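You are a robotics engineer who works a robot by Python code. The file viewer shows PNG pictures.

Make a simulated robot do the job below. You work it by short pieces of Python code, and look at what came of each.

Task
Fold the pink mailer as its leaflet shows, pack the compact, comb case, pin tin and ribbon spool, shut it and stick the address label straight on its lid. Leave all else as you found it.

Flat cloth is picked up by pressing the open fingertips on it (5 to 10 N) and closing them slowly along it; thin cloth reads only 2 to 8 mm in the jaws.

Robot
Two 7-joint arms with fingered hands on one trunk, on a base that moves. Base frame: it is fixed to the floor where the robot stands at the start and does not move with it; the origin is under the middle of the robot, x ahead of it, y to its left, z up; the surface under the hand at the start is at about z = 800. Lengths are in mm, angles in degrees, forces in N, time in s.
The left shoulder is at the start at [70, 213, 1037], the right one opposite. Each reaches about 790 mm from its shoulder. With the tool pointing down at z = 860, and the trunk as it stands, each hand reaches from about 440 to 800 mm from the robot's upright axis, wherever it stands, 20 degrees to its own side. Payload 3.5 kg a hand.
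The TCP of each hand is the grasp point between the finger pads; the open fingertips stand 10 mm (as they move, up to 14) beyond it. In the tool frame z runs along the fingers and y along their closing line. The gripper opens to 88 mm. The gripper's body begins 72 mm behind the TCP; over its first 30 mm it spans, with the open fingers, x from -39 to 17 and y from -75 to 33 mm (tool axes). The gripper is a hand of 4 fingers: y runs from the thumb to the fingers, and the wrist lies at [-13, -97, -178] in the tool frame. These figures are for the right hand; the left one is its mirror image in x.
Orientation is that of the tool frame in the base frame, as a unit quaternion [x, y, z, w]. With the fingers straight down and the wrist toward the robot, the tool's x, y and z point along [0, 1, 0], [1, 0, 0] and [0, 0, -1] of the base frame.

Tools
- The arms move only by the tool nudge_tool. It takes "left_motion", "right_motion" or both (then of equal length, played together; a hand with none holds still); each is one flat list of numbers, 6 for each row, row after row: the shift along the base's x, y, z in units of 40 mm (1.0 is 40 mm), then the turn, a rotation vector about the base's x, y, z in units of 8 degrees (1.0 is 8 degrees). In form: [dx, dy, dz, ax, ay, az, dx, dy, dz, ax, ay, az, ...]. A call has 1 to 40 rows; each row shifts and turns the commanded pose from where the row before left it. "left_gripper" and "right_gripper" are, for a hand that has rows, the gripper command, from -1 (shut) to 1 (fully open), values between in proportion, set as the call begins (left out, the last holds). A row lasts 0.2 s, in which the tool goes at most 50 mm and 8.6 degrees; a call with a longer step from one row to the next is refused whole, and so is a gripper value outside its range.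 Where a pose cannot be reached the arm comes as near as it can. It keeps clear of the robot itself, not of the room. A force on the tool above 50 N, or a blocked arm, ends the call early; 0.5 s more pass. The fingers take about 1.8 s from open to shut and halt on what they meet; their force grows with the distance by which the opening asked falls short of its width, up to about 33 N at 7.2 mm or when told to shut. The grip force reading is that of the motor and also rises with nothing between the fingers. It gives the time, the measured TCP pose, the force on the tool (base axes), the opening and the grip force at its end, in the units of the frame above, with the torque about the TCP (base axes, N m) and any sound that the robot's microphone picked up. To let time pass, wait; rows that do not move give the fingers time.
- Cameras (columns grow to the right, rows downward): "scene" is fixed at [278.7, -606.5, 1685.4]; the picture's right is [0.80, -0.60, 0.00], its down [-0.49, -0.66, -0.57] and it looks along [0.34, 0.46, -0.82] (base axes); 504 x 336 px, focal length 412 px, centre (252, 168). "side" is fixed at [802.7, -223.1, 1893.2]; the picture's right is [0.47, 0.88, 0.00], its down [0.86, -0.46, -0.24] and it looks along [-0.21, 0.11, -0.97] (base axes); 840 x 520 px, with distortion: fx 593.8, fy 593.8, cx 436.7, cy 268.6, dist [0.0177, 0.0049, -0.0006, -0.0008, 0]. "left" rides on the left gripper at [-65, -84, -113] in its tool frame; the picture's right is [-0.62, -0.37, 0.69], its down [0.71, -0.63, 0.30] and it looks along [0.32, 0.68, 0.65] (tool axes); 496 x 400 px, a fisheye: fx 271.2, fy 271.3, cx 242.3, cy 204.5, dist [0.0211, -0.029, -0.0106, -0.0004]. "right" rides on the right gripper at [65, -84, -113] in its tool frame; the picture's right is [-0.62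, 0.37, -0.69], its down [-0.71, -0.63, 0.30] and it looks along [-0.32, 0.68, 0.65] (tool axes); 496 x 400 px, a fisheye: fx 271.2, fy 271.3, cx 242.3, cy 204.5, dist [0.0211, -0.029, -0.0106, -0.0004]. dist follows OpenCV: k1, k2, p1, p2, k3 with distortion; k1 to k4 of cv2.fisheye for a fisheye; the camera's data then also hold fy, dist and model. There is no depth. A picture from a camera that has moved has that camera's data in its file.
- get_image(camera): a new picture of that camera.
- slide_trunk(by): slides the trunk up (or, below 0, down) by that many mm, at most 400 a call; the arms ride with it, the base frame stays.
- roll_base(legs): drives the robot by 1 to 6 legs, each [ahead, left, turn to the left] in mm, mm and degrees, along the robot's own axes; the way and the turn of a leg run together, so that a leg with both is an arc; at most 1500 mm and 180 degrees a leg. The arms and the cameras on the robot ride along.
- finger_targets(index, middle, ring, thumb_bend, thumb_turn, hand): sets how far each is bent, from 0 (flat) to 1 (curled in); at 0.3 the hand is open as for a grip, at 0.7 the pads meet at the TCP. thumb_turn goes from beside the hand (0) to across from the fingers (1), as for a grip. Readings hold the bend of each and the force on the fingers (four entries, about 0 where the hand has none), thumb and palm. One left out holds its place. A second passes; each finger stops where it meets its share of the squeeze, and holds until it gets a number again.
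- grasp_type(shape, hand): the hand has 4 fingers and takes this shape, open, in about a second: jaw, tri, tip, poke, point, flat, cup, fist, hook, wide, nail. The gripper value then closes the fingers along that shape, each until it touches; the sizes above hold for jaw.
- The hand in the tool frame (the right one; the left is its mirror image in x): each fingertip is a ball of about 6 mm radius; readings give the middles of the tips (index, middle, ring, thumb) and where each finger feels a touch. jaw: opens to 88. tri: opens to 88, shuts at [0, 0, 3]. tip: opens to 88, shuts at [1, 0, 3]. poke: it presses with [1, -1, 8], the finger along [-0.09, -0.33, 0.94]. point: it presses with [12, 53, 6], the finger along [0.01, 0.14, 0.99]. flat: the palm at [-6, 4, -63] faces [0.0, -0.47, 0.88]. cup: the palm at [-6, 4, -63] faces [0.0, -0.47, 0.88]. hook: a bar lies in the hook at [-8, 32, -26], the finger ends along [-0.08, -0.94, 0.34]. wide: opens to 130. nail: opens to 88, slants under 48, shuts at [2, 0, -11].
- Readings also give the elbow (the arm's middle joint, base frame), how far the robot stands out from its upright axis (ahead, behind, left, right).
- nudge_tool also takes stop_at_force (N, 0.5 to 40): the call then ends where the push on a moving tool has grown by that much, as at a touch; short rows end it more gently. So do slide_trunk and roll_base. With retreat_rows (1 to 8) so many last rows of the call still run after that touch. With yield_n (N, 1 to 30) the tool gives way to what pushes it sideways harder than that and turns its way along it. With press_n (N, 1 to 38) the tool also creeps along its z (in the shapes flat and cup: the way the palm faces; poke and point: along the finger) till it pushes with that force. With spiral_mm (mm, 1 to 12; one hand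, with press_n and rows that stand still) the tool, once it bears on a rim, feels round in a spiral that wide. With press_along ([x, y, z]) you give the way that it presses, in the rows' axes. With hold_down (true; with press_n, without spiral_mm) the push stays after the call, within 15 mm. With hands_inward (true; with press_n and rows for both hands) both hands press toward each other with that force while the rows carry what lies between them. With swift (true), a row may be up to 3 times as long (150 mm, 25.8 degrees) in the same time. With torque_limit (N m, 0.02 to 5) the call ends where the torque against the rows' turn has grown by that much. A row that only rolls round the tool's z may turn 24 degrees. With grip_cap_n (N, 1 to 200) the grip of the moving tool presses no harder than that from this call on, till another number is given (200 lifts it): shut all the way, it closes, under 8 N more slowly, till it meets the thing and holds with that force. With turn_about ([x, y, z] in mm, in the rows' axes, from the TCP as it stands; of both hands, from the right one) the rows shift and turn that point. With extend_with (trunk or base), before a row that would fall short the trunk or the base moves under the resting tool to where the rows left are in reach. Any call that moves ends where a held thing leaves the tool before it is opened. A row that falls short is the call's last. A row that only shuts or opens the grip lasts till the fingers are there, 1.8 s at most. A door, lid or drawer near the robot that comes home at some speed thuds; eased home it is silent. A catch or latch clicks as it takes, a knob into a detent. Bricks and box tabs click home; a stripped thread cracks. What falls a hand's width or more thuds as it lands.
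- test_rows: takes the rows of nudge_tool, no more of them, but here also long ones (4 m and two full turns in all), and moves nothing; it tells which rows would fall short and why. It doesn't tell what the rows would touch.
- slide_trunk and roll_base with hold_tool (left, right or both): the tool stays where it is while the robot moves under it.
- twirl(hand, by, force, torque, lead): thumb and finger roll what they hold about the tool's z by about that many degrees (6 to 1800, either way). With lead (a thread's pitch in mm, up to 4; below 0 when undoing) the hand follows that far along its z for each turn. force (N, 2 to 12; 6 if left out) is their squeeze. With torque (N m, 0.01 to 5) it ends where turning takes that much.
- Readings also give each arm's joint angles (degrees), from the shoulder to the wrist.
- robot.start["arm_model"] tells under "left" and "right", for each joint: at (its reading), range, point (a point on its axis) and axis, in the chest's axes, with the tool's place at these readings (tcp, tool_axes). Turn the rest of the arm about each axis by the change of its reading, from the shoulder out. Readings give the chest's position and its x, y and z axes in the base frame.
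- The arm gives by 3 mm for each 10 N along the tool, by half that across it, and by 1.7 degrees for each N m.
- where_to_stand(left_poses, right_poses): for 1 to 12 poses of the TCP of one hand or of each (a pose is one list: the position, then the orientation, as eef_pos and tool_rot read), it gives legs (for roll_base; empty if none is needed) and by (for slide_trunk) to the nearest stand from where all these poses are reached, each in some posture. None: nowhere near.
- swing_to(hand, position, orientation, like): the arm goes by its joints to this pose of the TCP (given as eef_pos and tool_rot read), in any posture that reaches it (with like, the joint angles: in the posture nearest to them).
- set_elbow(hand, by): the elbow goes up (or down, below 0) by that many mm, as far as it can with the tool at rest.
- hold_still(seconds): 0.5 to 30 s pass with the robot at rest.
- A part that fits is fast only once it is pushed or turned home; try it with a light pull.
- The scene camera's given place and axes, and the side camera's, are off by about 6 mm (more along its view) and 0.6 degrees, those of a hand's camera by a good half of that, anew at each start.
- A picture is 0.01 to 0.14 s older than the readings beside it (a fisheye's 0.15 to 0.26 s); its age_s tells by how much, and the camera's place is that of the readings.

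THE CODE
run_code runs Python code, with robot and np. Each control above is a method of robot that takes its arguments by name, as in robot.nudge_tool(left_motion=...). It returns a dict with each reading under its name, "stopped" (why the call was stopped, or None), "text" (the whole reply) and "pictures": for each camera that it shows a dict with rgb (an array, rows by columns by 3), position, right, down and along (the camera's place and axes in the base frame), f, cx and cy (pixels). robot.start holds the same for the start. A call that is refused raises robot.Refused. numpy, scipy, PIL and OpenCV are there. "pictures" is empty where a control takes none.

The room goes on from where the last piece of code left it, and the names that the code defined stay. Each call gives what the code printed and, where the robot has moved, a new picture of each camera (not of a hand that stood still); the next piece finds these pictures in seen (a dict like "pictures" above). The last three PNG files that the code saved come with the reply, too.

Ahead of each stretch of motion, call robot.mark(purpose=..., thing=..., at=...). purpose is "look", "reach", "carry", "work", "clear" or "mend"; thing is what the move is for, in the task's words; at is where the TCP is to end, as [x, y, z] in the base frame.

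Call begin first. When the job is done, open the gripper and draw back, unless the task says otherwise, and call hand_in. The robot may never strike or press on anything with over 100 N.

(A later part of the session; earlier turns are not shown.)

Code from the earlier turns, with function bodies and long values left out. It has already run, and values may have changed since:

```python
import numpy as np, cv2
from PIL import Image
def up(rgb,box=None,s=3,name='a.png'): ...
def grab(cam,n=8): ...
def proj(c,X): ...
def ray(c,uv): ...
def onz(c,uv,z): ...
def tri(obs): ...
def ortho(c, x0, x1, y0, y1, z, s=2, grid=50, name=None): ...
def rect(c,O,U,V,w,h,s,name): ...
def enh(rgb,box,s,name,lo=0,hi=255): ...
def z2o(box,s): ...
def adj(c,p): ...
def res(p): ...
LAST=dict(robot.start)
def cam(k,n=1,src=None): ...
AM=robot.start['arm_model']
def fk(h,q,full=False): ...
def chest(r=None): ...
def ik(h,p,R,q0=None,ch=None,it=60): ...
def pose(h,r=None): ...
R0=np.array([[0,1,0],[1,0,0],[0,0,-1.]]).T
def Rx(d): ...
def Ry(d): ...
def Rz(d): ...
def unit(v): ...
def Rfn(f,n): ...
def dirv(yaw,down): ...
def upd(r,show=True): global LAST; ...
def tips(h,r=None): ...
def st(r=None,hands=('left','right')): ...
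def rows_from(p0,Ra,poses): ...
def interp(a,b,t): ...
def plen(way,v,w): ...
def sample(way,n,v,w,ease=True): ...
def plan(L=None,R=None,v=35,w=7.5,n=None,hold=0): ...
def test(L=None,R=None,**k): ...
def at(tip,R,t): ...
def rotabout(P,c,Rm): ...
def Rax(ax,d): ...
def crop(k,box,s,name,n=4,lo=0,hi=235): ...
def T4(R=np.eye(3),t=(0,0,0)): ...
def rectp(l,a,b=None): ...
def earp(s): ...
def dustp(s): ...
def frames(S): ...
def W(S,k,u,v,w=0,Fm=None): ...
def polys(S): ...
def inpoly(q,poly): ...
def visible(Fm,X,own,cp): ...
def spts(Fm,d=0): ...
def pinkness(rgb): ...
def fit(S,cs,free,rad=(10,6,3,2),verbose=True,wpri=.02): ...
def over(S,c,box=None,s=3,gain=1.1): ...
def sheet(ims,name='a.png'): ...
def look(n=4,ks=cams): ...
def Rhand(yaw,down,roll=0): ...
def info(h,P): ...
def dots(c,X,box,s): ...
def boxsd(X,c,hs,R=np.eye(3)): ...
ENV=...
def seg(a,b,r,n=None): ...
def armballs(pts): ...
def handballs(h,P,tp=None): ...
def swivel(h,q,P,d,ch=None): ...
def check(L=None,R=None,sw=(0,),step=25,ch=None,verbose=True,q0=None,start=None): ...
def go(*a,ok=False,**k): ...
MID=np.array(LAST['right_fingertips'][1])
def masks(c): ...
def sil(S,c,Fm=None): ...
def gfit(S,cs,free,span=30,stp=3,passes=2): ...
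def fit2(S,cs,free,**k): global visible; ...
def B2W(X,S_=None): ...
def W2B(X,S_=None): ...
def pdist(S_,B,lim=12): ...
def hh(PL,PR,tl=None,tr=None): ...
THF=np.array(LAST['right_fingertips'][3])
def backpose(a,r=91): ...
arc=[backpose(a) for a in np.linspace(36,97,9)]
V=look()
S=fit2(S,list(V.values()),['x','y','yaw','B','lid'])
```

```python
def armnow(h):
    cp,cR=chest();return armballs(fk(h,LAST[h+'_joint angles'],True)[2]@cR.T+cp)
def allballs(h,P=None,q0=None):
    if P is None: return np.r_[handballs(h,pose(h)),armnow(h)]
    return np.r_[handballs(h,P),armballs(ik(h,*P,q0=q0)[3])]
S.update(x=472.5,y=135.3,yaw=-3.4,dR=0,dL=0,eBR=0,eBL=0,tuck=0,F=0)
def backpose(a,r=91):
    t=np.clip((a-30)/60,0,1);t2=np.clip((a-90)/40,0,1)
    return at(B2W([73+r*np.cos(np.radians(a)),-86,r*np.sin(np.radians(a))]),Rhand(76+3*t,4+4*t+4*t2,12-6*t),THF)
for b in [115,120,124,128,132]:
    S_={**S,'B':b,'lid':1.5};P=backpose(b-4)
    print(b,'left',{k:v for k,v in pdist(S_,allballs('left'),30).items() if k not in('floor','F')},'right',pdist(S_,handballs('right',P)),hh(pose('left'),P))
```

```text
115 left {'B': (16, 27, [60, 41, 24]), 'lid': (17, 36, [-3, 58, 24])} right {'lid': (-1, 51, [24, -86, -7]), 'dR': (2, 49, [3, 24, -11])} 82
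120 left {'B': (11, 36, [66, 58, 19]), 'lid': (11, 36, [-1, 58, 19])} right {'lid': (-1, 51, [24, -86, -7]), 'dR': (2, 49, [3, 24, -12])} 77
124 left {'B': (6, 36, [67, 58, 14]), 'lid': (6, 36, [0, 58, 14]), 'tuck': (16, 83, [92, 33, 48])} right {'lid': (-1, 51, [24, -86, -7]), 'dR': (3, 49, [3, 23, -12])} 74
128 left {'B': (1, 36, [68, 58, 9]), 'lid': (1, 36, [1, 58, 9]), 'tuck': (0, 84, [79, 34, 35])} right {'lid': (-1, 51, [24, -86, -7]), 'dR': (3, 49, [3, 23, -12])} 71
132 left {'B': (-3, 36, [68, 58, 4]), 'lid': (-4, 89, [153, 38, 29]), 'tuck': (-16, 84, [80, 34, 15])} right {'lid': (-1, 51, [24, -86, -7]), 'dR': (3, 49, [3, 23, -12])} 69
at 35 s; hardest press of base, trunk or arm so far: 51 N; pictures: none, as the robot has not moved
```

```python
arc=[backpose(a) for a in np.linspace(55,122,10)]
check(R=arc)
robot.mark(purpose='work',thing='pink mailer back wall',at=arc[-1][0].round().tolist())
r=go(R=arc,v=11,hold=5)
V=look()
S.update(B=124,lid=1)
S=gfit(S,[V['side'],V['scene']],['B','lid'],span=8)
S=fit2(S,list(V.values()),['x','y','yaw','B','lid'])
sheet([over(S,V['side'],s=600),over(S,V['scene'],s=600),over(S,V['right'],s=600)],'a.png')
robot.mark(purpose='clear',thing='pink mailer back wall',at=backpose(68)[0].round().tolist())
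r=go(R=[backpose(a,93) for a in np.linspace(114,68,6)],v=14,hold=2)
V=look()
S.update(B=84,lid=0)
S=gfit(S,[V['side'],V['scene']],['B','lid'],span=15)
S=fit2(S,list(V.values()),['x','y','yaw','B','lid'])
print(pdist(S,handballs('right',pose('right'))))
```

```text
right ik err [0.1 0.  0. ] q [119, -4, -4, 85, -62, -8, -47] clear {}
t 39.4 stopped: None
    right joints allow a turn about the tool's z of: [60.0, -40.0] | hardest press of base, trunk or arm so far: 51 N | stops so far: 1
   left [444.6 166.  812.2] F [-3.4  2.1 19.3] w 64.0 ff [0.0, 13.5, 0.1, 0.1, 7.6, 0.0] q [142, 11, 20, 134, 25, 27, 6]
   right [513.4  12.  826.1] F [2.2 0.  1.3] w 0.0 ff [0.1, 0.0, 0.1, 0.0, 2.2, 0.0] q [119, -4, -4, 85, -63, -7, -48]
{'x': 472.3, 'y': 136.2, 'yaw': -3.7, 'B': 126.7, 'lid': 3.2} n [278, 237, 106, 269] med 0.51
t 41.3 stopped: None
    right joints allow a turn about the tool's z of: [130.0, -10.0] | hardest press of base, trunk or arm so far: 51 N | stops so far: 1
   left [444.9 165.9 812.5] F [-3.9  2.2 21.7] w 65.5 ff [0.0, 14.1, 0.0, 0.0, 7.6, 0.0] q [142, 11, 20, 134, 25, 27, 6]
   right [592.8  11.1 829. ] F [-0.4  0.5 -0.2] w 0.0 ff [0.0, 0.0, 0.0, 0.0, 0.1, 0.1] q [102, 3, 5, 51, -63, -21, -33]
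{'x': 473.2, 'y': 136.2, 'yaw': -3.4, 'B': 86.3, 'lid': 1.3} n [378, 290, 116, 231] med 0.49
{}
at 41 s; hardest press of base, trunk or arm so far: 51 N; pictures: scene, right, side, a.png
```

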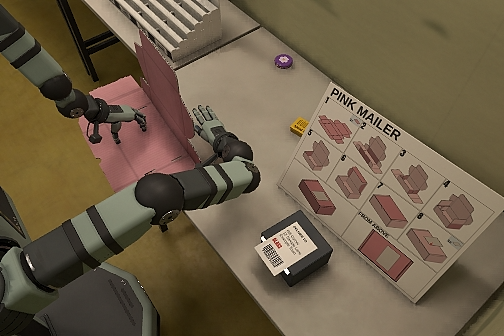

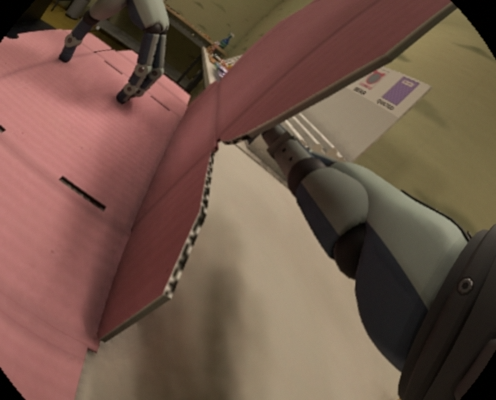

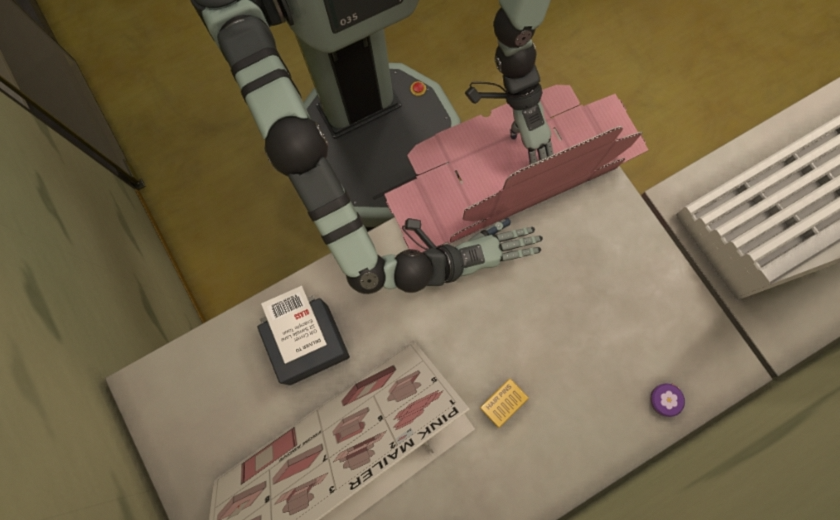

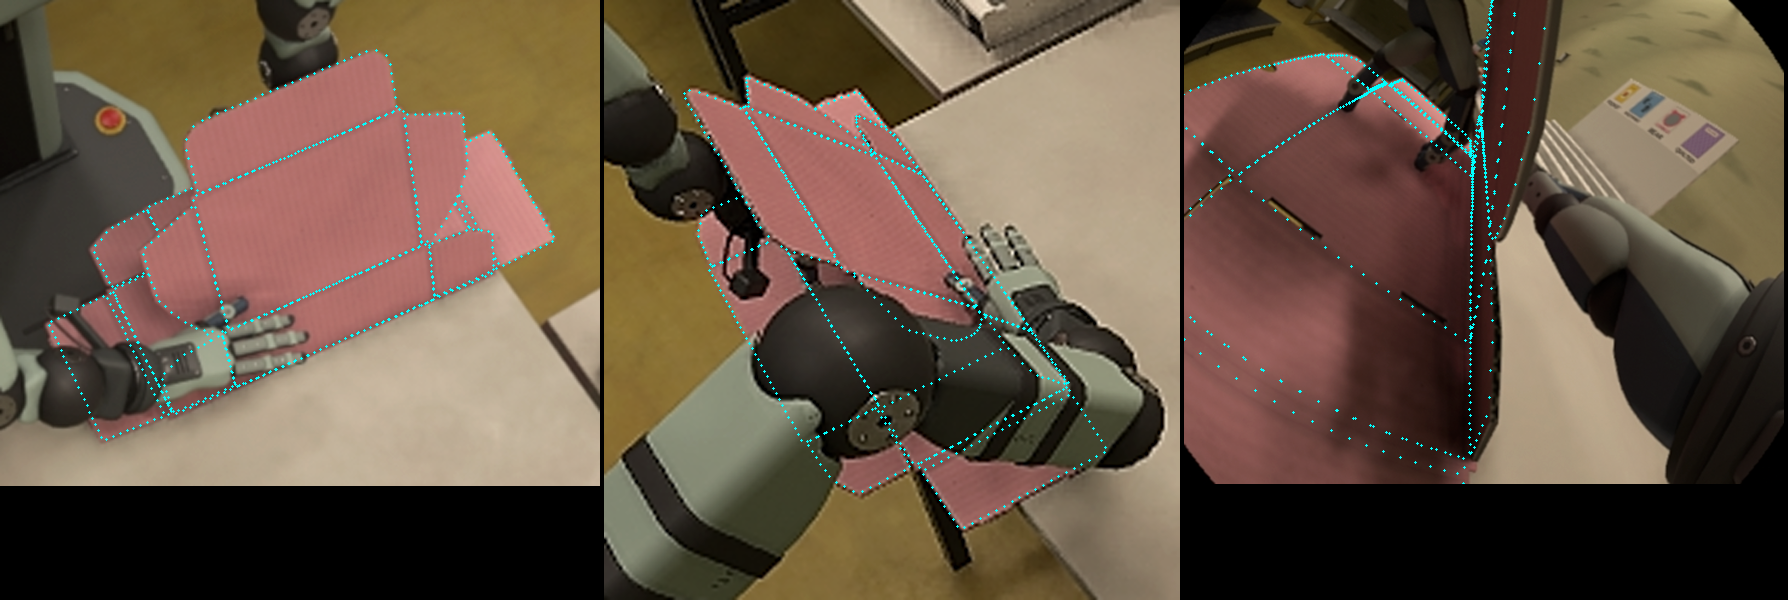

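```python
S.update(x=472.7,y=136.,yaw=-3.5,B=87,lid=0)
def BR(): return Rz(S['yaw'])
def jawtips(h,w):
    t=np.array([[5,w/2+5,3.5],[-9,w/2+5.7,2.5],[-23.5,w/2+6,0],[0,-w/2-6.5,2.5]]);t[:,0]*=1 if h=='right' else -1;return t
def sweep(h,Wy,S_=None,tp=None,start=None,lim=10,ign=(),other=None,q0=None,step=12):
    way=[start or pose(h)]+[(np.array(p,float),Rm) for p,Rm in Wy];n=int(plen(way,step,5).sum())+2;best={};q=q0 if q0 is not None else LAST[h+'_joint angles']
    for i,P in enumerate(sample(way,n,step,5,False)):
        q,e,ea,pts=ik(h,*P,q0=q);B=np.r_[handballs(h,P,tp),armballs(pts)]
        d=pdist(S_ or S,B,lim)
        for k,f in ENV.items():
            dd=f(B[:,:3])-B[:,3]
            if dd.min()<20: d[k]=(round(dd.min()),int(dd.argmin()))
        if other is not None:
            dd=(np.linalg.norm(B[:,None,:3]-other[None,:,:3],axis=-1)-B[:,None,3]-other[None,:,3])
            if dd.min()<25: d['other']=(round(dd.min()),int(dd.min(1).argmin()),int(dd.min(0).argmin()))
        if e>2 or ea>1: d['IK']=(-round(e+3*ea),)
        for k,v in d.items():
            if k not in ign and v[0]<best.get(k,(99,))[0]: best[k]=v+('@%.2f'%((i+1)/n),)
    print(h,'q',np.round(q).astype(int).tolist(),best);return q
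RLh=BR()@Rz(-68)@R0
LH=(B2W([14,28,8.5]),RLh);tl=jawtips('left',44)
wl=[(pose('left')[0]+[2,0,16],pose('left')[1]),(LH[0]+[0,0,16],RLh)]
sweep('left',wl,tp=tl,ign=('floor','table'))
print(pdist({**S,'F':132},handballs('left',LH,tl),25))
RING=np.array(LAST['right_fingertips'][2])
def frontpose(a,r=54,Y=-45):
    t=np.clip(a/100,0,1)
    return at(B2W([-73-r*np.cos(np.radians(a)),Y,r*np.sin(np.radians(a))]),BR()@Rhand(62,0+26*t,-8*(1-t)),RING)
wr=[at([605,5,895],Rhand(78,20),MID),at([570,-55,900],Rhand(76,27),MID),at([420,-20,885],Rhand(68,22),MID),at(B2W([-165,-60,25]),BR()@Rhand(63,8),RING),at(B2W([-160,-58,-16]),BR()@Rhand(62,0,-8),RING),frontpose(-18)]
q=sweep('right',wr,other=allballs('left',LH))
for a in [-9,10,30,60,90,123]:
    print(a,pdist({**S,'F':a+8.5},handballs('right',frontpose(a)),10),hh(LH,frontpose(a),tl),ik('right',*frontpose(a),q0=q)[0].round())
```

```text
left q [135, 29, 13, 105, -8, -26, -80] {}
{'floor': (-1, 24, [19, 1, 5]), 'F': (16, 45, [89, -57, 18]), 'B': (10, 36, [41, -11, 18]), 'lid': (18, 35, [-12, 4, 23])}
right q [71, 17, 30, 133, -74, 43, -154] {'dR': (7, 51, [48, 35, -15], '@0.13'), 'IK': (-50, '@0.78'), 'F': (-7, 38, [67, 69, 0], '@1.00')}
-9 {'F': (-6, 40, [61, 57, 1])} 142 [  72.   17.   31.  134.  -75.   44. -156.]
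10 {'F': (-7, 40, [63, 57, -2])} 140 [  76.   17.   32.  139.  -73.   50. -154.]
30 {'F': (-5, 39, [71, 61, -2])} 133 [ 105.  -10.   11.  142.  -82.   58. -119.]
60 {'F': (0, 42, [53, 45, -8])} 111 [140. -21.  18. 142. -41.  47. -53.]
90 {'F': (0, 42, [53, 45, -8])} 85 [145.  -7.  30. 139. -13.  31. -37.]
123 {'F': (0, 42, [53, 45, -8])} 59 [139.   0.  33. 133.  -4.  23. -39.]
at 41 s; hardest press of base, trunk or arm so far: 51 N; pictures: none, as the robot has not moved
```

```python
IDX=np.array([9.9,78.4,-17.1]);MX=np.array([-1,1,1.])
def margin(h,q):
    rg=np.array(AM[h]['range']);m=np.minimum(q-rg[:,0],rg[:,1]-q);return int(m.min()),int(m.argmin())+1
seqs={'right':[('pre',at(B2W([-165,-60,25]),BR()@Rhand(63,8),RING))]+[('F%d'%a,frontpose(a)) for a in(-18,20,60,123)]+
 [('eF0',at(B2W([-82,-165,30]),BR()@Rhand(80,45),IDX)),('eF',at(B2W([-31,-86,30]),BR()@Rhand(80,45),IDX)),('eB0',at(B2W([82,-165,30]),BR()@Rhand(82,45),IDX)),
  ('hold',(B2W([14,-28,8.5]),BR()@Rz(68)@R0)),('under',at(B2W([-55,-170,-12]),BR()@Rhand(40,5),IDX)),('roll0',(B2W([0,-160,120]),BR()@Rz(90)@R0)),('roll',(B2W([0,-110,30]),BR()@Rz(90)@R0))],
 'left':[('hold',LH),('eF0',at(B2W([-82,165,30]),BR()@Rhand(-80,45),IDX*MX)),('eB0',at(B2W([82,165,30]),BR()@Rhand(-82,45),IDX*MX)),('under',at(B2W([0,220,-12]),BR()@Rhand(-75,5),IDX*MX)),('roll0',(B2W([0,160,120]),BR()@Rz(-90)@R0)),('roll',(B2W([0,110,30]),BR()@Rz(-90)@R0))]}
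for stn in [(-60,60,1036),(-70,110,1036),(-70,110,1100),(-40,110,1120),(-100,136,1036)]:
    print(stn);ch=(np.array(stn,float),np.eye(3))
    for h,sq in seqs.items():
        q=LAST[h+'_joint angles'];o=[]
        for nm,P in sq:
            q,e,ea,pts=ik(h,*P,q0=q,ch=ch,it=100);o.append('%s:%s/%d%s'%(nm,margin(h,q),q[3],'!%d'%(e+3*ea) if e+ea>1.5 else ''))
        print('  ',h,' '.join(o))
```

```text
(-60, 60, 1036)
   right pre:(2, 4)/142!26 F-18:(2, 5)/128 F20:(6, 4)/137 F60:(5, 4)/138 F123:(4, 2)/124 eF0:(11, 2)/112 eF:(7, 2)/95 eB0:(27, 2)/53 hold:(3, 2)/79 under:(5, 5)/129 roll0:(18, 5)/77 roll:(12, 2)/77
   left hold:(40, 2)/87 eF0:(27, 1)/96 eB0:(16, 4)/18 under:(28, 4)/30 roll0:(38, 1)/70 roll:(45, 2)/76
(-70, 110, 1036)
   right pre:(2, 4)/142!22 F-18:(2, 5)/128 F20:(6, 4)/137 F60:(5, 4)/138 F123:(9, 2)/124 eF0:(15, 2)/108 eF:(11, 2)/93 eB0:(31, 5)/42 hold:(6, 2)/80 under:(4, 5)/124 roll0:(10, 5)/71 roll:(16, 2)/73
   left hold:(34, 2)/83 eF0:(29, 1)/98 eB0:(19, 4)/21 under:(40, 4)/42 roll0:(40, 1)/70 roll:(41, 2)/74
(-70, 110, 1100)
   right pre:(2, 5)/136 F-18:(2, 5)/114 F20:(7, 5)/126 F60:(12, 4)/131 F123:(13, 2)/120 eF0:(17, 2)/107 eF:(12, 2)/92 eB0:(33, 2)/41 hold:(8, 2)/77 under:(2, 5)/112 roll0:(13, 5)/74 roll:(15, 2)/71
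   left hold:(32, 2)/79 eF0:(38, 1)/96 eB0:(9, 4)/11 under:(20, 4)/22 roll0:(46, 2)/71 roll:(40, 2)/71
(-40, 110, 1120)
   right pre:(2, 5)/137 F-18:(2, 5)/115 F20:(6, 5)/127 F60:(8, 4)/135 F123:(17, 2)/125 eF0:(19, 2)/114 eF:(13, 2)/101 eB0:(30, 2)/59 hold:(10, 2)/86 under:(2, 5)/114 roll0:(21, 5)/87 roll:(16, 2)/83
   left hold:(33, 2)/87 eF0:(38, 1)/103 eB0:(41, 2)/43 under:(31, 4)/33 roll0:(43, 1)/81 roll:(38, 2)/80
(-100, 136, 1036)
   right pre:(2, 4)/141 F-18:(3, 5)/122 F20:(9, 5)/131 F60:(12, 4)/131 F123:(13, 2)/116 eF0:(19, 2)/98 eF:(16, 2)/83 eB0:(15, 4)/17 hold:(3, 2)/66 under:(2, 5)/115 roll0:(2, 5)/49 roll:(9, 5)/56
   left hold:(29, 2)/71 eF0:(33, 1)/91 eB0:(17, 4)/19!24 under:(33, 4)/35 roll0:(44, 2)/59 roll:(39, 2)/63
at 41 s; hardest press of base, trunk or arm so far: 51 N; pictures: none, as the robot has not moved
```

```python
wr=[at([605,5,895],Rhand(78,20),MID),at([575,-60,900],Rhand(76,27),MID),at([440,-95,880],Rhand(68,24),MID)]
sweep('right',wr,other=allballs('left',LH))
robot.mark(purpose='clear',thing='pink mailer back wall',at=wr[-1][0].round().tolist())
r=go(L=wl,R=wr,lg=44)
robot.mark(purpose='reach',thing='pink mailer front wall',at=frontpose(-18)[0].round().tolist())
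r=upd(robot.slide_trunk(by=70,hold_tool='left'))
assert not r['stopped']
r=upd(robot.roll_base(legs=[[-47,100,0]],hold_tool='left'))
print(r['robot x, y, heading'],r['chest position'],LAST['left_fingertips'])
V=look()
S=fit2(S,list(V.values()),['x','y','yaw','B','lid','F'])
```

```text
right q [140, -1, -33, 126, -68, -10, -75] {'dR': (7, 51, [47, 35, -15], '@0.25')}
t 44.7 stopped: None
    left joints allow a turn about the tool's z of: [140.0, -200.0] | right joints allow a turn about the tool's z of: [40.0, -110.0] | hardest press of base, trunk or arm so far: 51 N | stops so far: 1
   left [487.3 162.6 817.9] F [ 0.1  0.2 -0.3] w 42.2 ff [0.1, 0.0, 0.0, 0.0, 0.0, 0.0] q [135, 28, 12, 106, -8, -25, -79]
   right [ 399.  -171.   853.1] F [-0.9 -0.2  0.9] w 0.0 ff [0.0, 0.0, 0.1, 0.0, 0.0, 0.1] q [142, -1, -33, 128, -67, -11, -76]
t 46.5 stopped: None
    hardest press of base, trunk or arm so far: 51 N | stops so far: 1
   left [487.8 162.8 817.7] F [0.7 0.4 0.1] w 42.2 ff [0.0, 0.1, 0.0, 0.0, 0.1, 0.0] q [124, 27, 13, 102, -10, -19, -84]
   right [ 398.1 -173.3  922.8] F [0.4 0.5 0.6] w 0.0 ff [0.0, 0.0, 0.0, 0.0, 0.0, 0.0] q [141, -1, -34, 128, -68, -11, -76]
t 49.3 stopped: None
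    hardest press of base, trunk or arm so far: 51 N | stops so far: 1
   left [488.1 161.2 818.6] F [-0.7  0.7  0.2] w 42.2 ff [0.0, 0.1, 0.0, 0.0, 0.0, 0.0] q [116, 14, 24, 89, -8, -19, -72]
   right [353.2 -72.9 922.9] F [0.4 0.6 0.3] w 0.0 ff [0.0, 0.1, 0.0, 0.1, 0.1, 0.0] q [141, -1, -34, 128, -68, -11, -76]
[-46.7, 97.5, -0.0] [-42.4, 99.7, 1106.9] [[-4.8, 26.9, 3.8], [9.0, 28.2, 3.6], [22.5, 28.8, 0.1], [0.2, -29.2, 3.2]]
{'x': 471.0, 'y': 133.3, 'yaw': -3.6, 'B': 86.1, 'lid': 1.0, 'F': -2.9} n [368, 347, 155, 328] med 0.6
at 49 s; hardest press of base, trunk or arm so far: 51 N; pictures: scene, right, left, side
```

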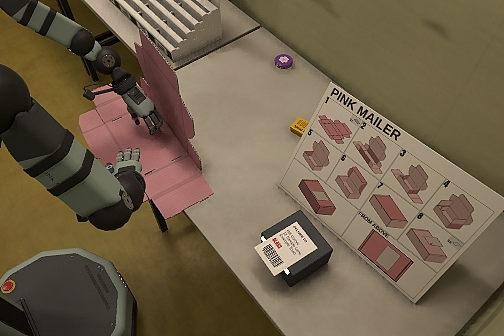

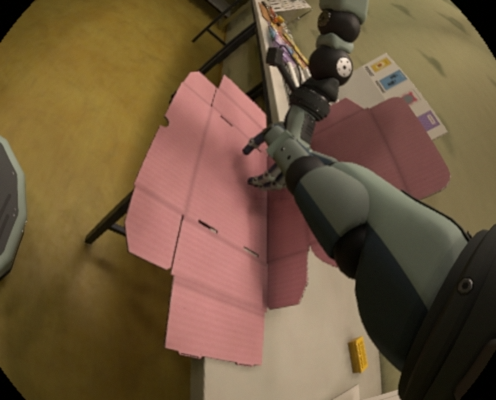

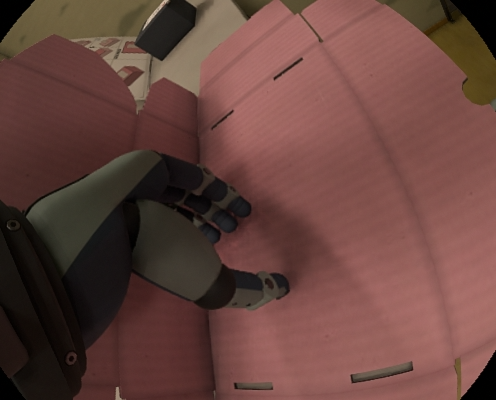

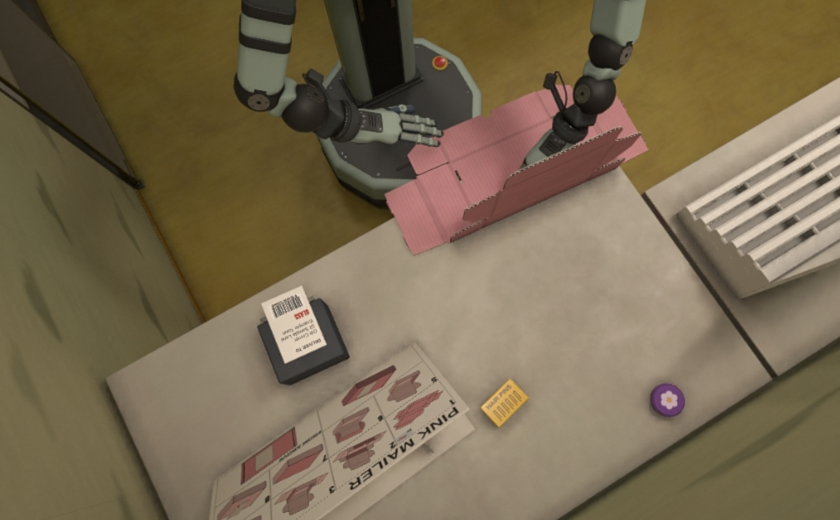

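```python
for ks in (['side','scene'],['left'],['right'],['left','right']):
    print(ks,end=' ');fit2(S,[V[k] for k in ks],['x','y','yaw']+(['z'] if len(ks)>1 else []))
sheet([over(S,V['left'],s=800),over(S,V['right'],s=800)],'a.png')
ortho(V['left'],320,560,-130,300,804,3,name='b.png')
```

```text
['side', 'scene'] {'x': 472.2, 'y': 134.0, 'yaw': -3.6, 'z': 802.1} n [371, 346] med 0.5
['left'] {'x': 470.5, 'y': 134.2, 'yaw': -3.4} n [156] med 0.62
['right'] {'x': 470.1, 'y': 133.1, 'yaw': -3.4} n [327] med 0.5
['left', 'right'] {'x': 470.9, 'y': 133.4, 'yaw': -3.5, 'z': 802.8} n [162, 330] med 0.48
at 49 s; hardest press of base, trunk or arm so far: 51 N; pictures: a.png, b.png
```

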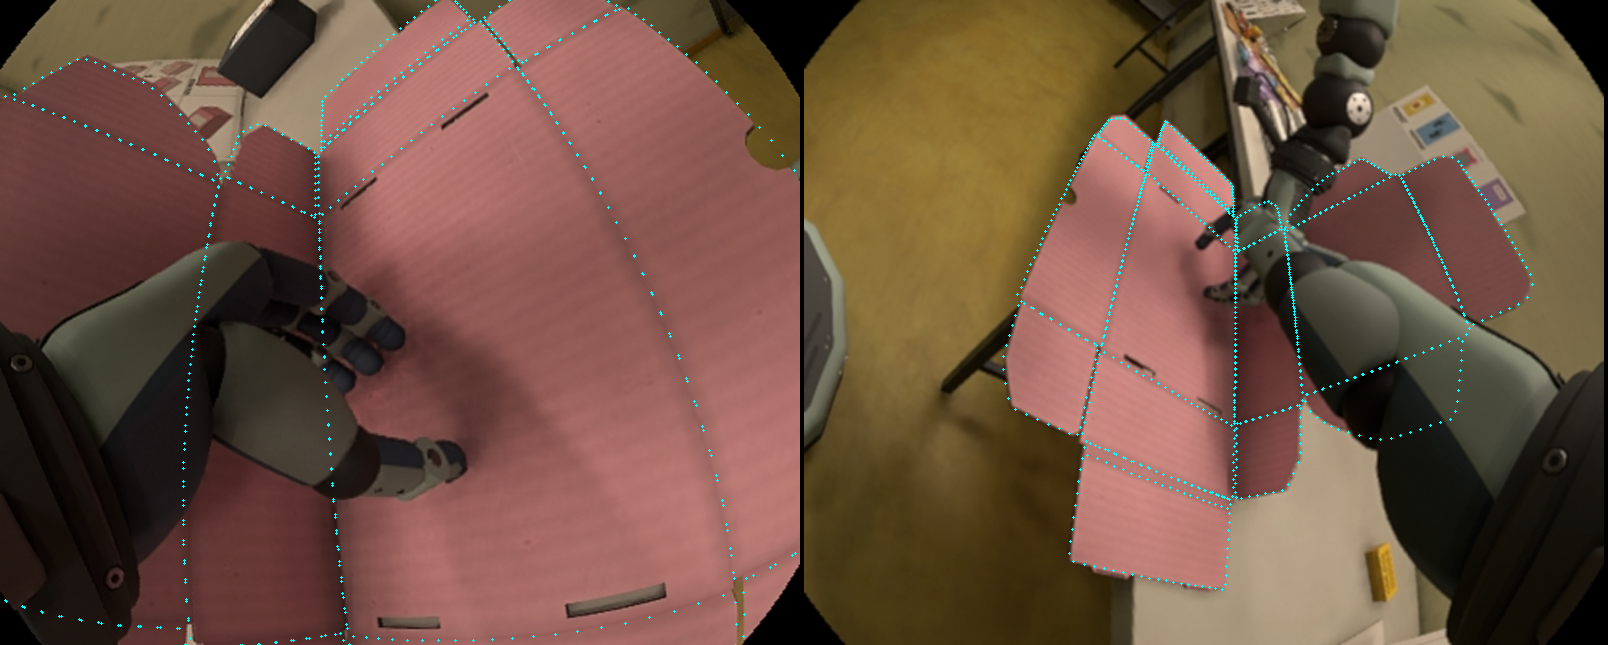

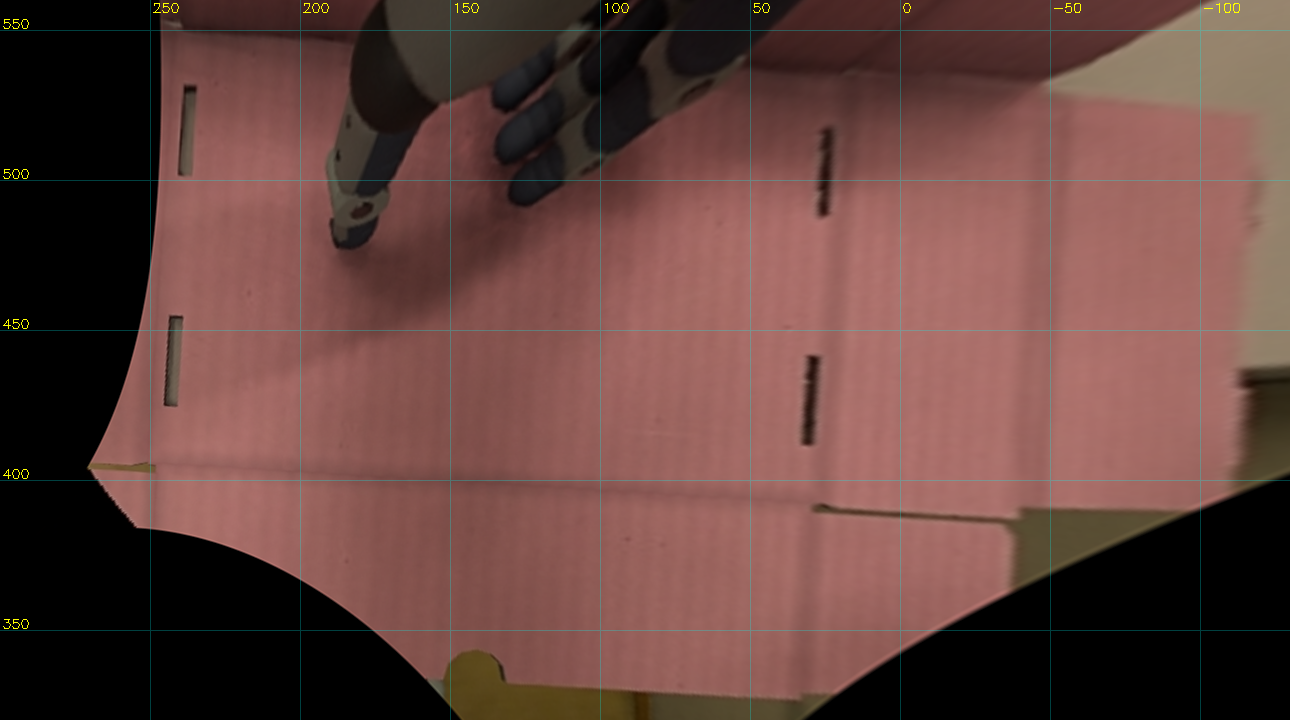

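```python
S.update(x=471,y=134,yaw=-3.5,B=86.5,lid=0,F=0)
robot.mark(purpose='work',thing='pink mailer floor (hold it down)',at=[488,161,812])
p,R=pose('left')
r=upd(robot.nudge_tool(left_motion=[0,0,-.1,0,0,0]+[0.]*24,press_n=24,hold_down=True))
print(W2B(tips('left')))
def frontpose(a,r=55,Y=-45):
    t=np.clip(a/100,0,1)
    return at(B2W([-73-r*np.cos(np.radians(a)),Y,r*np.sin(np.radians(a))]),BR()@Rhand(60,-2+26*t,-8*(1-t)),RING)
wr=[at(B2W([-160,-75,50]),BR()@Rhand(62,10),RING),at(B2W([-166,-66,5]),BR()@Rhand(60,2,-4),RING),at(B2W([-158,-60,-22]),BR()@Rhand(60,-2,-8),RING),frontpose(-24)]
q=sweep('right',wr,other=allballs('left'))
arc=[frontpose(a) for a in np.linspace(-12,121,12)]
test(R=wr+arc,v=30)
```

```text
t 50.8 stopped: None
    left joints allow a turn about the tool's z of: [90.0, -140.0] | hardest press of base, trunk or arm so far: 51 N | stops so far: 1
   left [489.9 160.7 811.6] F [-4.6  3.1 24.2] w 43.3 ff [18.4, 3.1, 0.1, 0.0, 2.3, 0.1] q [114, 14, 24, 87, -9, -19, -72]
   right [352.6 -73.1 924.4] F [-0.4  0.6 -0.5] w 0.0 ff [0.0, 0.1, 0.0, 0.1, 0.1, 0.0] q [141, -1, -34, 127, -68, -11, -76]
[[22.6  1.5  4.4]
 [36.1  5.   4.1]
 [48.9  9.5  7.5]
 [ 5.7 55.1  5.4]]
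right q [74, 23, 12, 115, -77, 24, -134] {'IK': (-14, '@0.50'), 'F': (-6, 36, [71, 75, -2], '@1.00')}
17 rows: right hand would fall short: row 5, 6 (row 5: joint 4 at its end (1 is at the shoulder); short by 10.0 mm and 1.0 degrees; another posture of the arm reaches the last pose; with extend_with the robot looks for a place from which the rows are in reach)
right fingertips at the last pose, as now bent (base frame): [[391.0, 113.0, 852.0], [412.0, 110.0, 848.0], [424.0, 93.0, 851.0], [351.0, 97.0, 865.0]]
at 51 s; hardest press of base, trunk or arm so far: 51 N; pictures: scene, left, side
```

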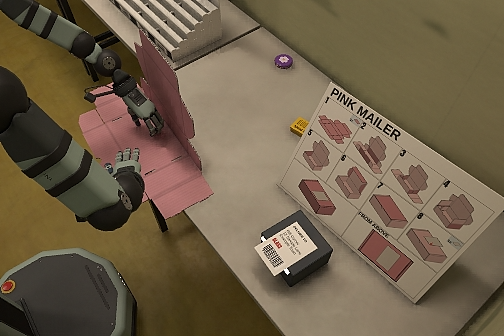

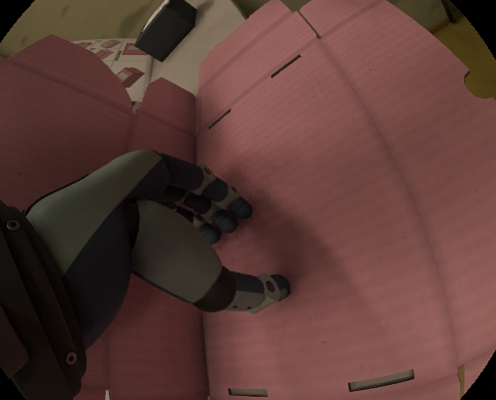

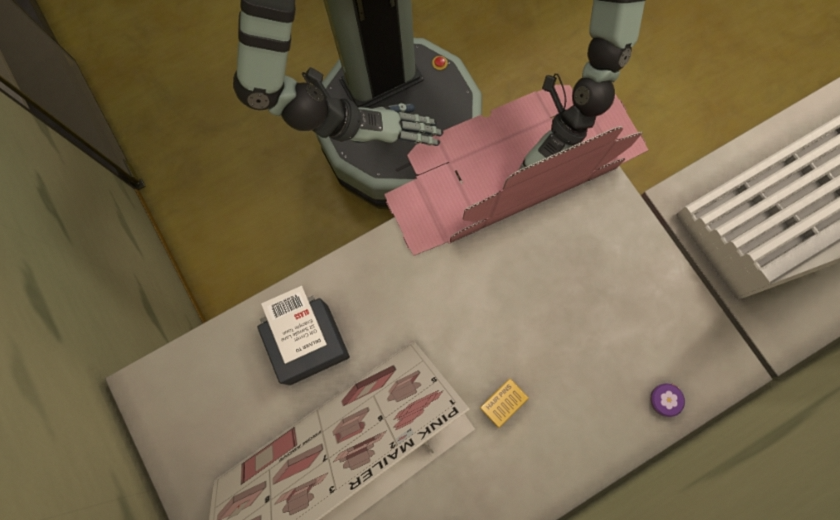

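```python
V=look(6)
def drawballs(c,B,cen,half,size=620,gain=1.25):
    u=proj(c,cen);box=(int(u[0]-half),int(u[1]-half),int(u[0]+half),int(u[1]+half));s=size/(2*half)
    im=np.array(Image.fromarray(c['rgb']).crop(box).resize((size,size),Image.BICUBIC));im=np.clip(im*gain,0,255).astype(np.uint8);raw=im.copy()
    m=np.zeros((size,size),np.uint8)
    for b in B:
        q=(proj(c,b[:3])-box[:2]+.5)*s-.5;d=np.linalg.norm(b[:3]-c['position']) if c.get('model')=='fisheye' else (b[:3]-c['position'])@c['along']
        if np.all(np.abs(q)<4000): cv2.circle(m,(int(q[0]),int(q[1])),int(b[3]*c['f']/d*s),255,-1)
    cn,_=cv2.findContours(m,cv2.RETR_LIST,cv2.CHAIN_APPROX_NONE);cv2.drawContours(im,cn,-1,(0,255,255),1);return im
BRh=handballs('right',pose('right'));BLh=handballs('left',pose('left'))
cR_=BRh[20:,:3].mean(0)+[-10,-40,10];cL_=BLh[:,:3].mean(0)
sheet([drawballs(V['side'],BRh,cR_,70),drawballs(V['scene'],BRh,cR_,45),drawballs(V['scene'],BLh,cL_,45)],'a.png')
sheet([drawballs(V['right'],BLh,cL_,70),drawballs(V['left'],BLh,pose('left')[0]+[0,0,45],170,gain=1.8),drawballs(V['side'],BLh,cL_,60)],'b.png')
```

```text
at 51 s; hardest press of base, trunk or arm so far: 51 N; pictures: a.png, b.png
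```

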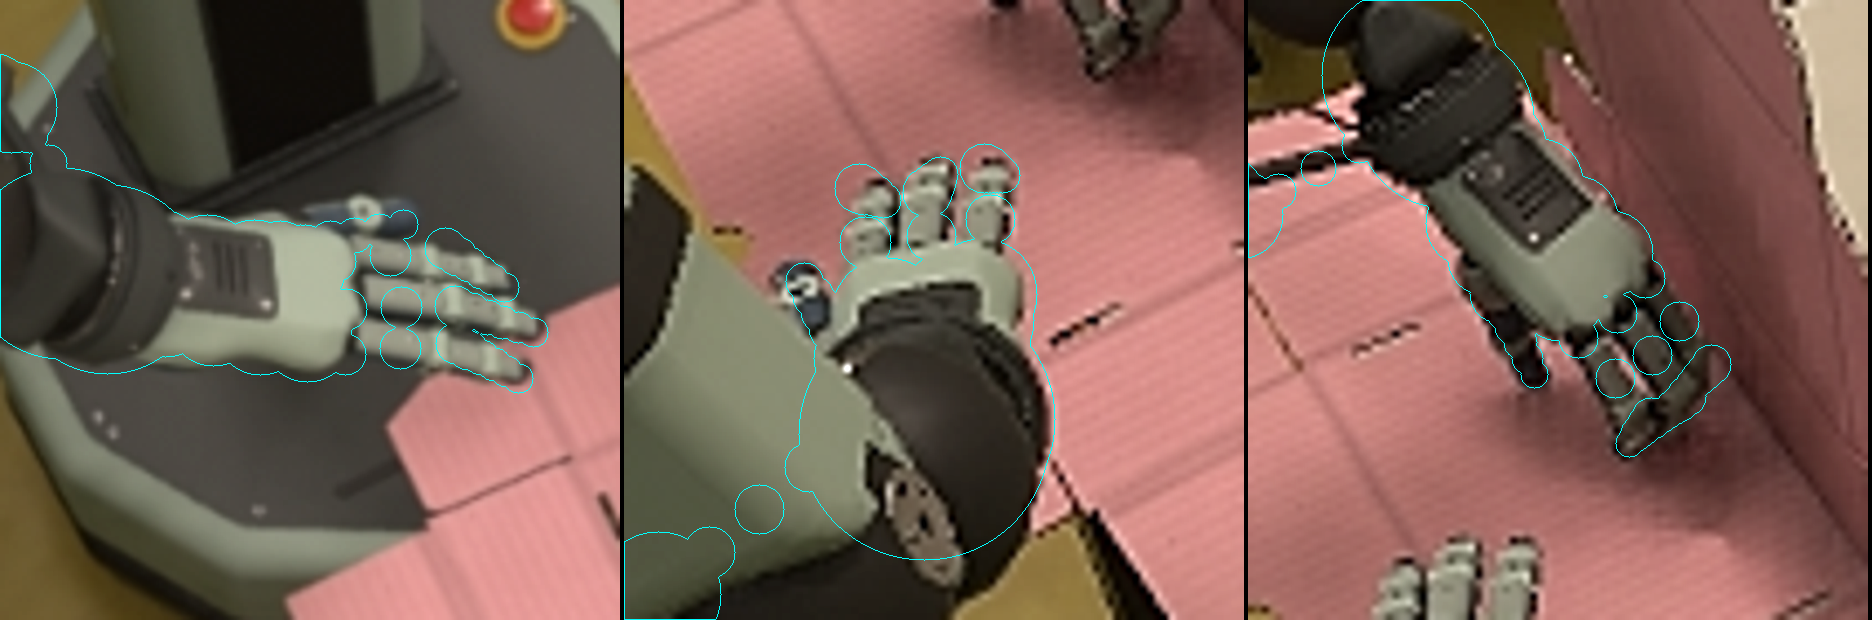

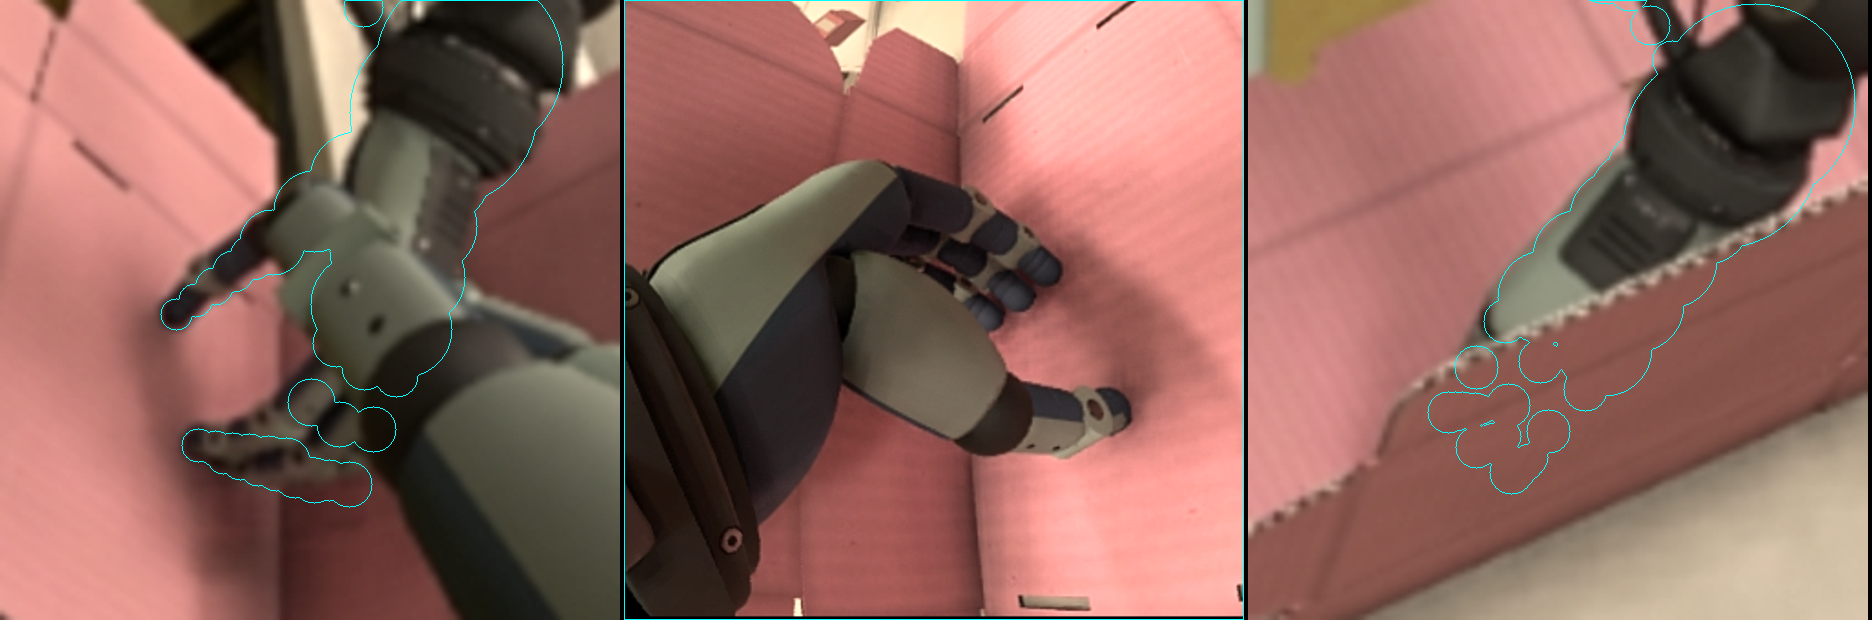

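```python
def handballs(h,P,tp=None):
    p,R=P;m=np.array([1 if h=='right' else -1,1,1.]);tp=np.array(LAST[h+'_fingertips'] if tp is None else tp,float)
    A=lambda *v:np.array(v,float)*m
    B=[seg(A(-12.6,-64,-134),A(-12.6,-54,-121),33),seg(A(-1,-35,-104),A(2,10,-68),15,6),seg(A(-22,-35,-104),A(-21,10,-68),15,6),
       seg(A(20,-62,-125),A(65,-84,-113),7,5),seg(A(65,-84,-113),A(66,-90,-119),15)]      # 0-1 flange, 2-13 palm, 14-20 camera
    for t,mc,Lf in zip(tp[:3],[A(9.5,20,-60),A(-9,21,-59),A(-27.5,20,-61)],[72.5,81,74.5]):   # 21-29 index, 30-38 middle, 39-47 ring
        d=t-mc;L=np.linalg.norm(d);hh_=.65*np.sqrt(max(0,(Lf/2)**2-(L/2)**2));nn=unit(np.cross(d,[1,0,0]));nn=nn if nn@[0,.9,.1]>0 else -nn
        k=(t+mc)/2+nn*hh_;B+=[seg(mc,k,7.5,4),seg(k+(t-k)*.2,t,(7.3,6),5)]
    tb=A(3,-30,-83);B+=[seg(tb,tb+(tp[3]-tb)*.45,(15,11),4),seg(tb+(tp[3]-tb)*.55,tp[3],(8.5,6),5)]   # 48-56 thumb
    B=np.concatenate(B);B[:,:3]=p+B[:,:3]@R.T;return B
def frontpose(a,r=55,Y=-50):
    t=np.clip(a/100,0,1)
    return at(B2W([-73-r*np.cos(np.radians(a)),Y,r*np.sin(np.radians(a))]),BR()@Rhand(66-6*t,-3+27*t,-8*(1-t)),RING)
wr=[at(B2W([-152,-90,45]),BR()@Rhand(70,8),RING),at(B2W([-158,-76,5]),BR()@Rhand(70,1,-4),RING),at(B2W([-154,-66,-20]),BR()@Rhand(69,-3,-8),RING),frontpose(-23)]
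q=sweep('right',wr,other=allballs('left'))
for a in [-9,10,30,60,90,121]:
    print(a,pdist({**S,'F':a+8.5},handballs('right',frontpose(a)),10))
arc=[frontpose(a) for a in np.linspace(-12,121,12)]
print(pdist({**S,'F':131},handballs('left',pose('left')),25))
t=robot.test_rows(**plan(R=wr+arc,v=25))['text'];print(t)
```

```text
right q [78, 20, 4, 111, -79, 18, -128] {'F': (9, 47, [84, 73, -3], '@0.81')}
-9 {'F': (-1, 43, [67, 77, -8]), 'eFR': (9, 40, [-6, -81, -9])}
10 {'F': (0, 47, [54, 50, -8])}
30 {'F': (0, 47, [54, 50, -8])}
60 {'F': (0, 47, [54, 50, -8])}
90 {'F': (0, 47, [54, 50, -8])}
121 {'F': (0, 47, [54, 50, -8])}
{'floor': (-2, 38, [36, 5, 4]), 'F': (21, 51, [90, -55, 24]), 'B': (13, 42, [39, 2, 21]), 'lid': (19, 40, [-10, 14, 25])}
every row is in reach
right fingertips at the last pose, as now bent (base frame): [[391.0, 109.0, 852.0], [412.0, 105.0, 848.0], [423.0, 89.0, 851.0], [351.0, 92.0, 865.0]]
at 51 s; hardest press of base, trunk or arm so far: 51 N; pictures: scene, side
```

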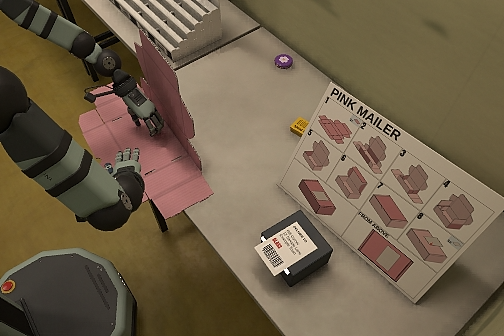

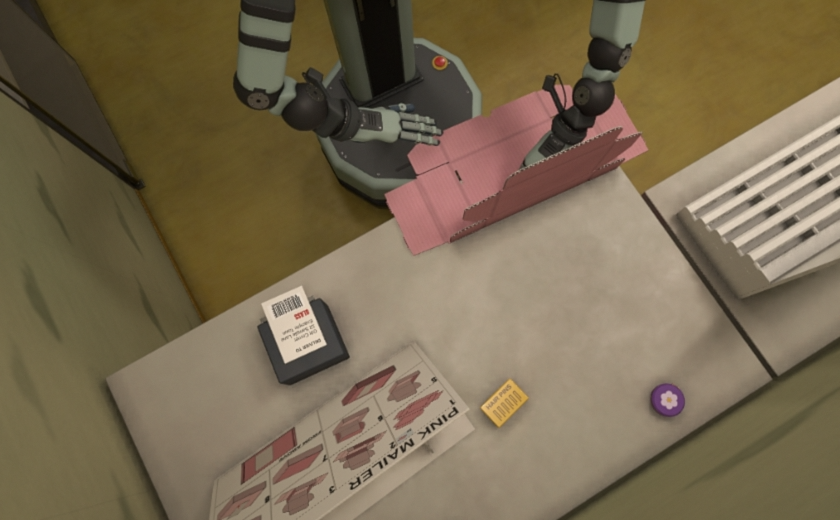

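```python
robot.mark(purpose='reach',thing='pink mailer front wall',at=wr[-1][0].round().tolist())
r=go(R=wr,v=26)
robot.mark(purpose='work',thing='pink mailer front wall',at=arc[-1][0].round().tolist())
r=go(R=arc,v=7,w=4,hold=4)
print(W2B(tips('right')),W2B(tips('left')))
V=look()
S.update(F=128)
S=gfit(S,list(V.values()),['F'],span=15)
S=fit2(S,list(V.values()),['x','y','yaw','B','F','eFR','eFL'])
sheet([over(S,V['side'],s=600),over(S,V['scene'],s=600),over(S,V['right'],s=700)],'a.png')
```

```text
t 54.7 stopped: None
    right joints allow a turn about the tool's z of: [120.0, -110.0] | hardest press of base, trunk or arm so far: 51 N | stops so far: 1
   left [490.3 160.2 813. ] F [-2.2  2.3 23.3] w 41.7 ff [1.9, 15.7, 0.0, 0.0, 7.0, 0.0] q [114, 13, 24, 87, -9, -18, -73]
   right [301.9  51.3 715.9] F [-0.5 -0.1  0.6] w 0.0 ff [0.1, 0.0, 0.0, 0.1, 0.0, 0.0] q [75, 30, 15, 113, -68, 13, -132]
t 60.6 stopped: None
    right joints allow a turn about the tool's z of: [30.0, -120.0] | hardest press of base, trunk or arm so far: 51 N | stops so far: 1
   left [489.7 158.7 813. ] F [ 0.  -0.1 23.4] w 44.1 ff [3.3, 11.6, 0.1, 0.0, 8.1, 0.0] q [114, 14, 24, 87, -9, -18, -73]
   right [354.3  39.3 822.2] F [-3.8  1.2  1.9] w 0.0 ff [0.1, 0.0, 3.3, 0.1, 0.1, 0.1] q [126, 12, 9, 129, -27, 22, -70]
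[[ -81.4  -29.5   49.7]
 [ -60.7  -30.3   45.8]
 [ -47.5  -46.    54.4]
 [-120.2  -49.5   62.3]] [[23.  -2.5  6.5]
 [35.9  3.8  6.2]
 [48.8  7.5  9.2]
 [ 6.7 53.1  6.7]]
{'x': 470.3, 'y': 133.8, 'yaw': -3.5, 'B': 86.6, 'F': 120.7, 'eFR': 1.8, 'eFL': -2.3} n [401, 423, 197, 198] med 0.54
at 61 s; hardest press of base, trunk or arm so far: 51 N; pictures: scene, right, side, a.png
```

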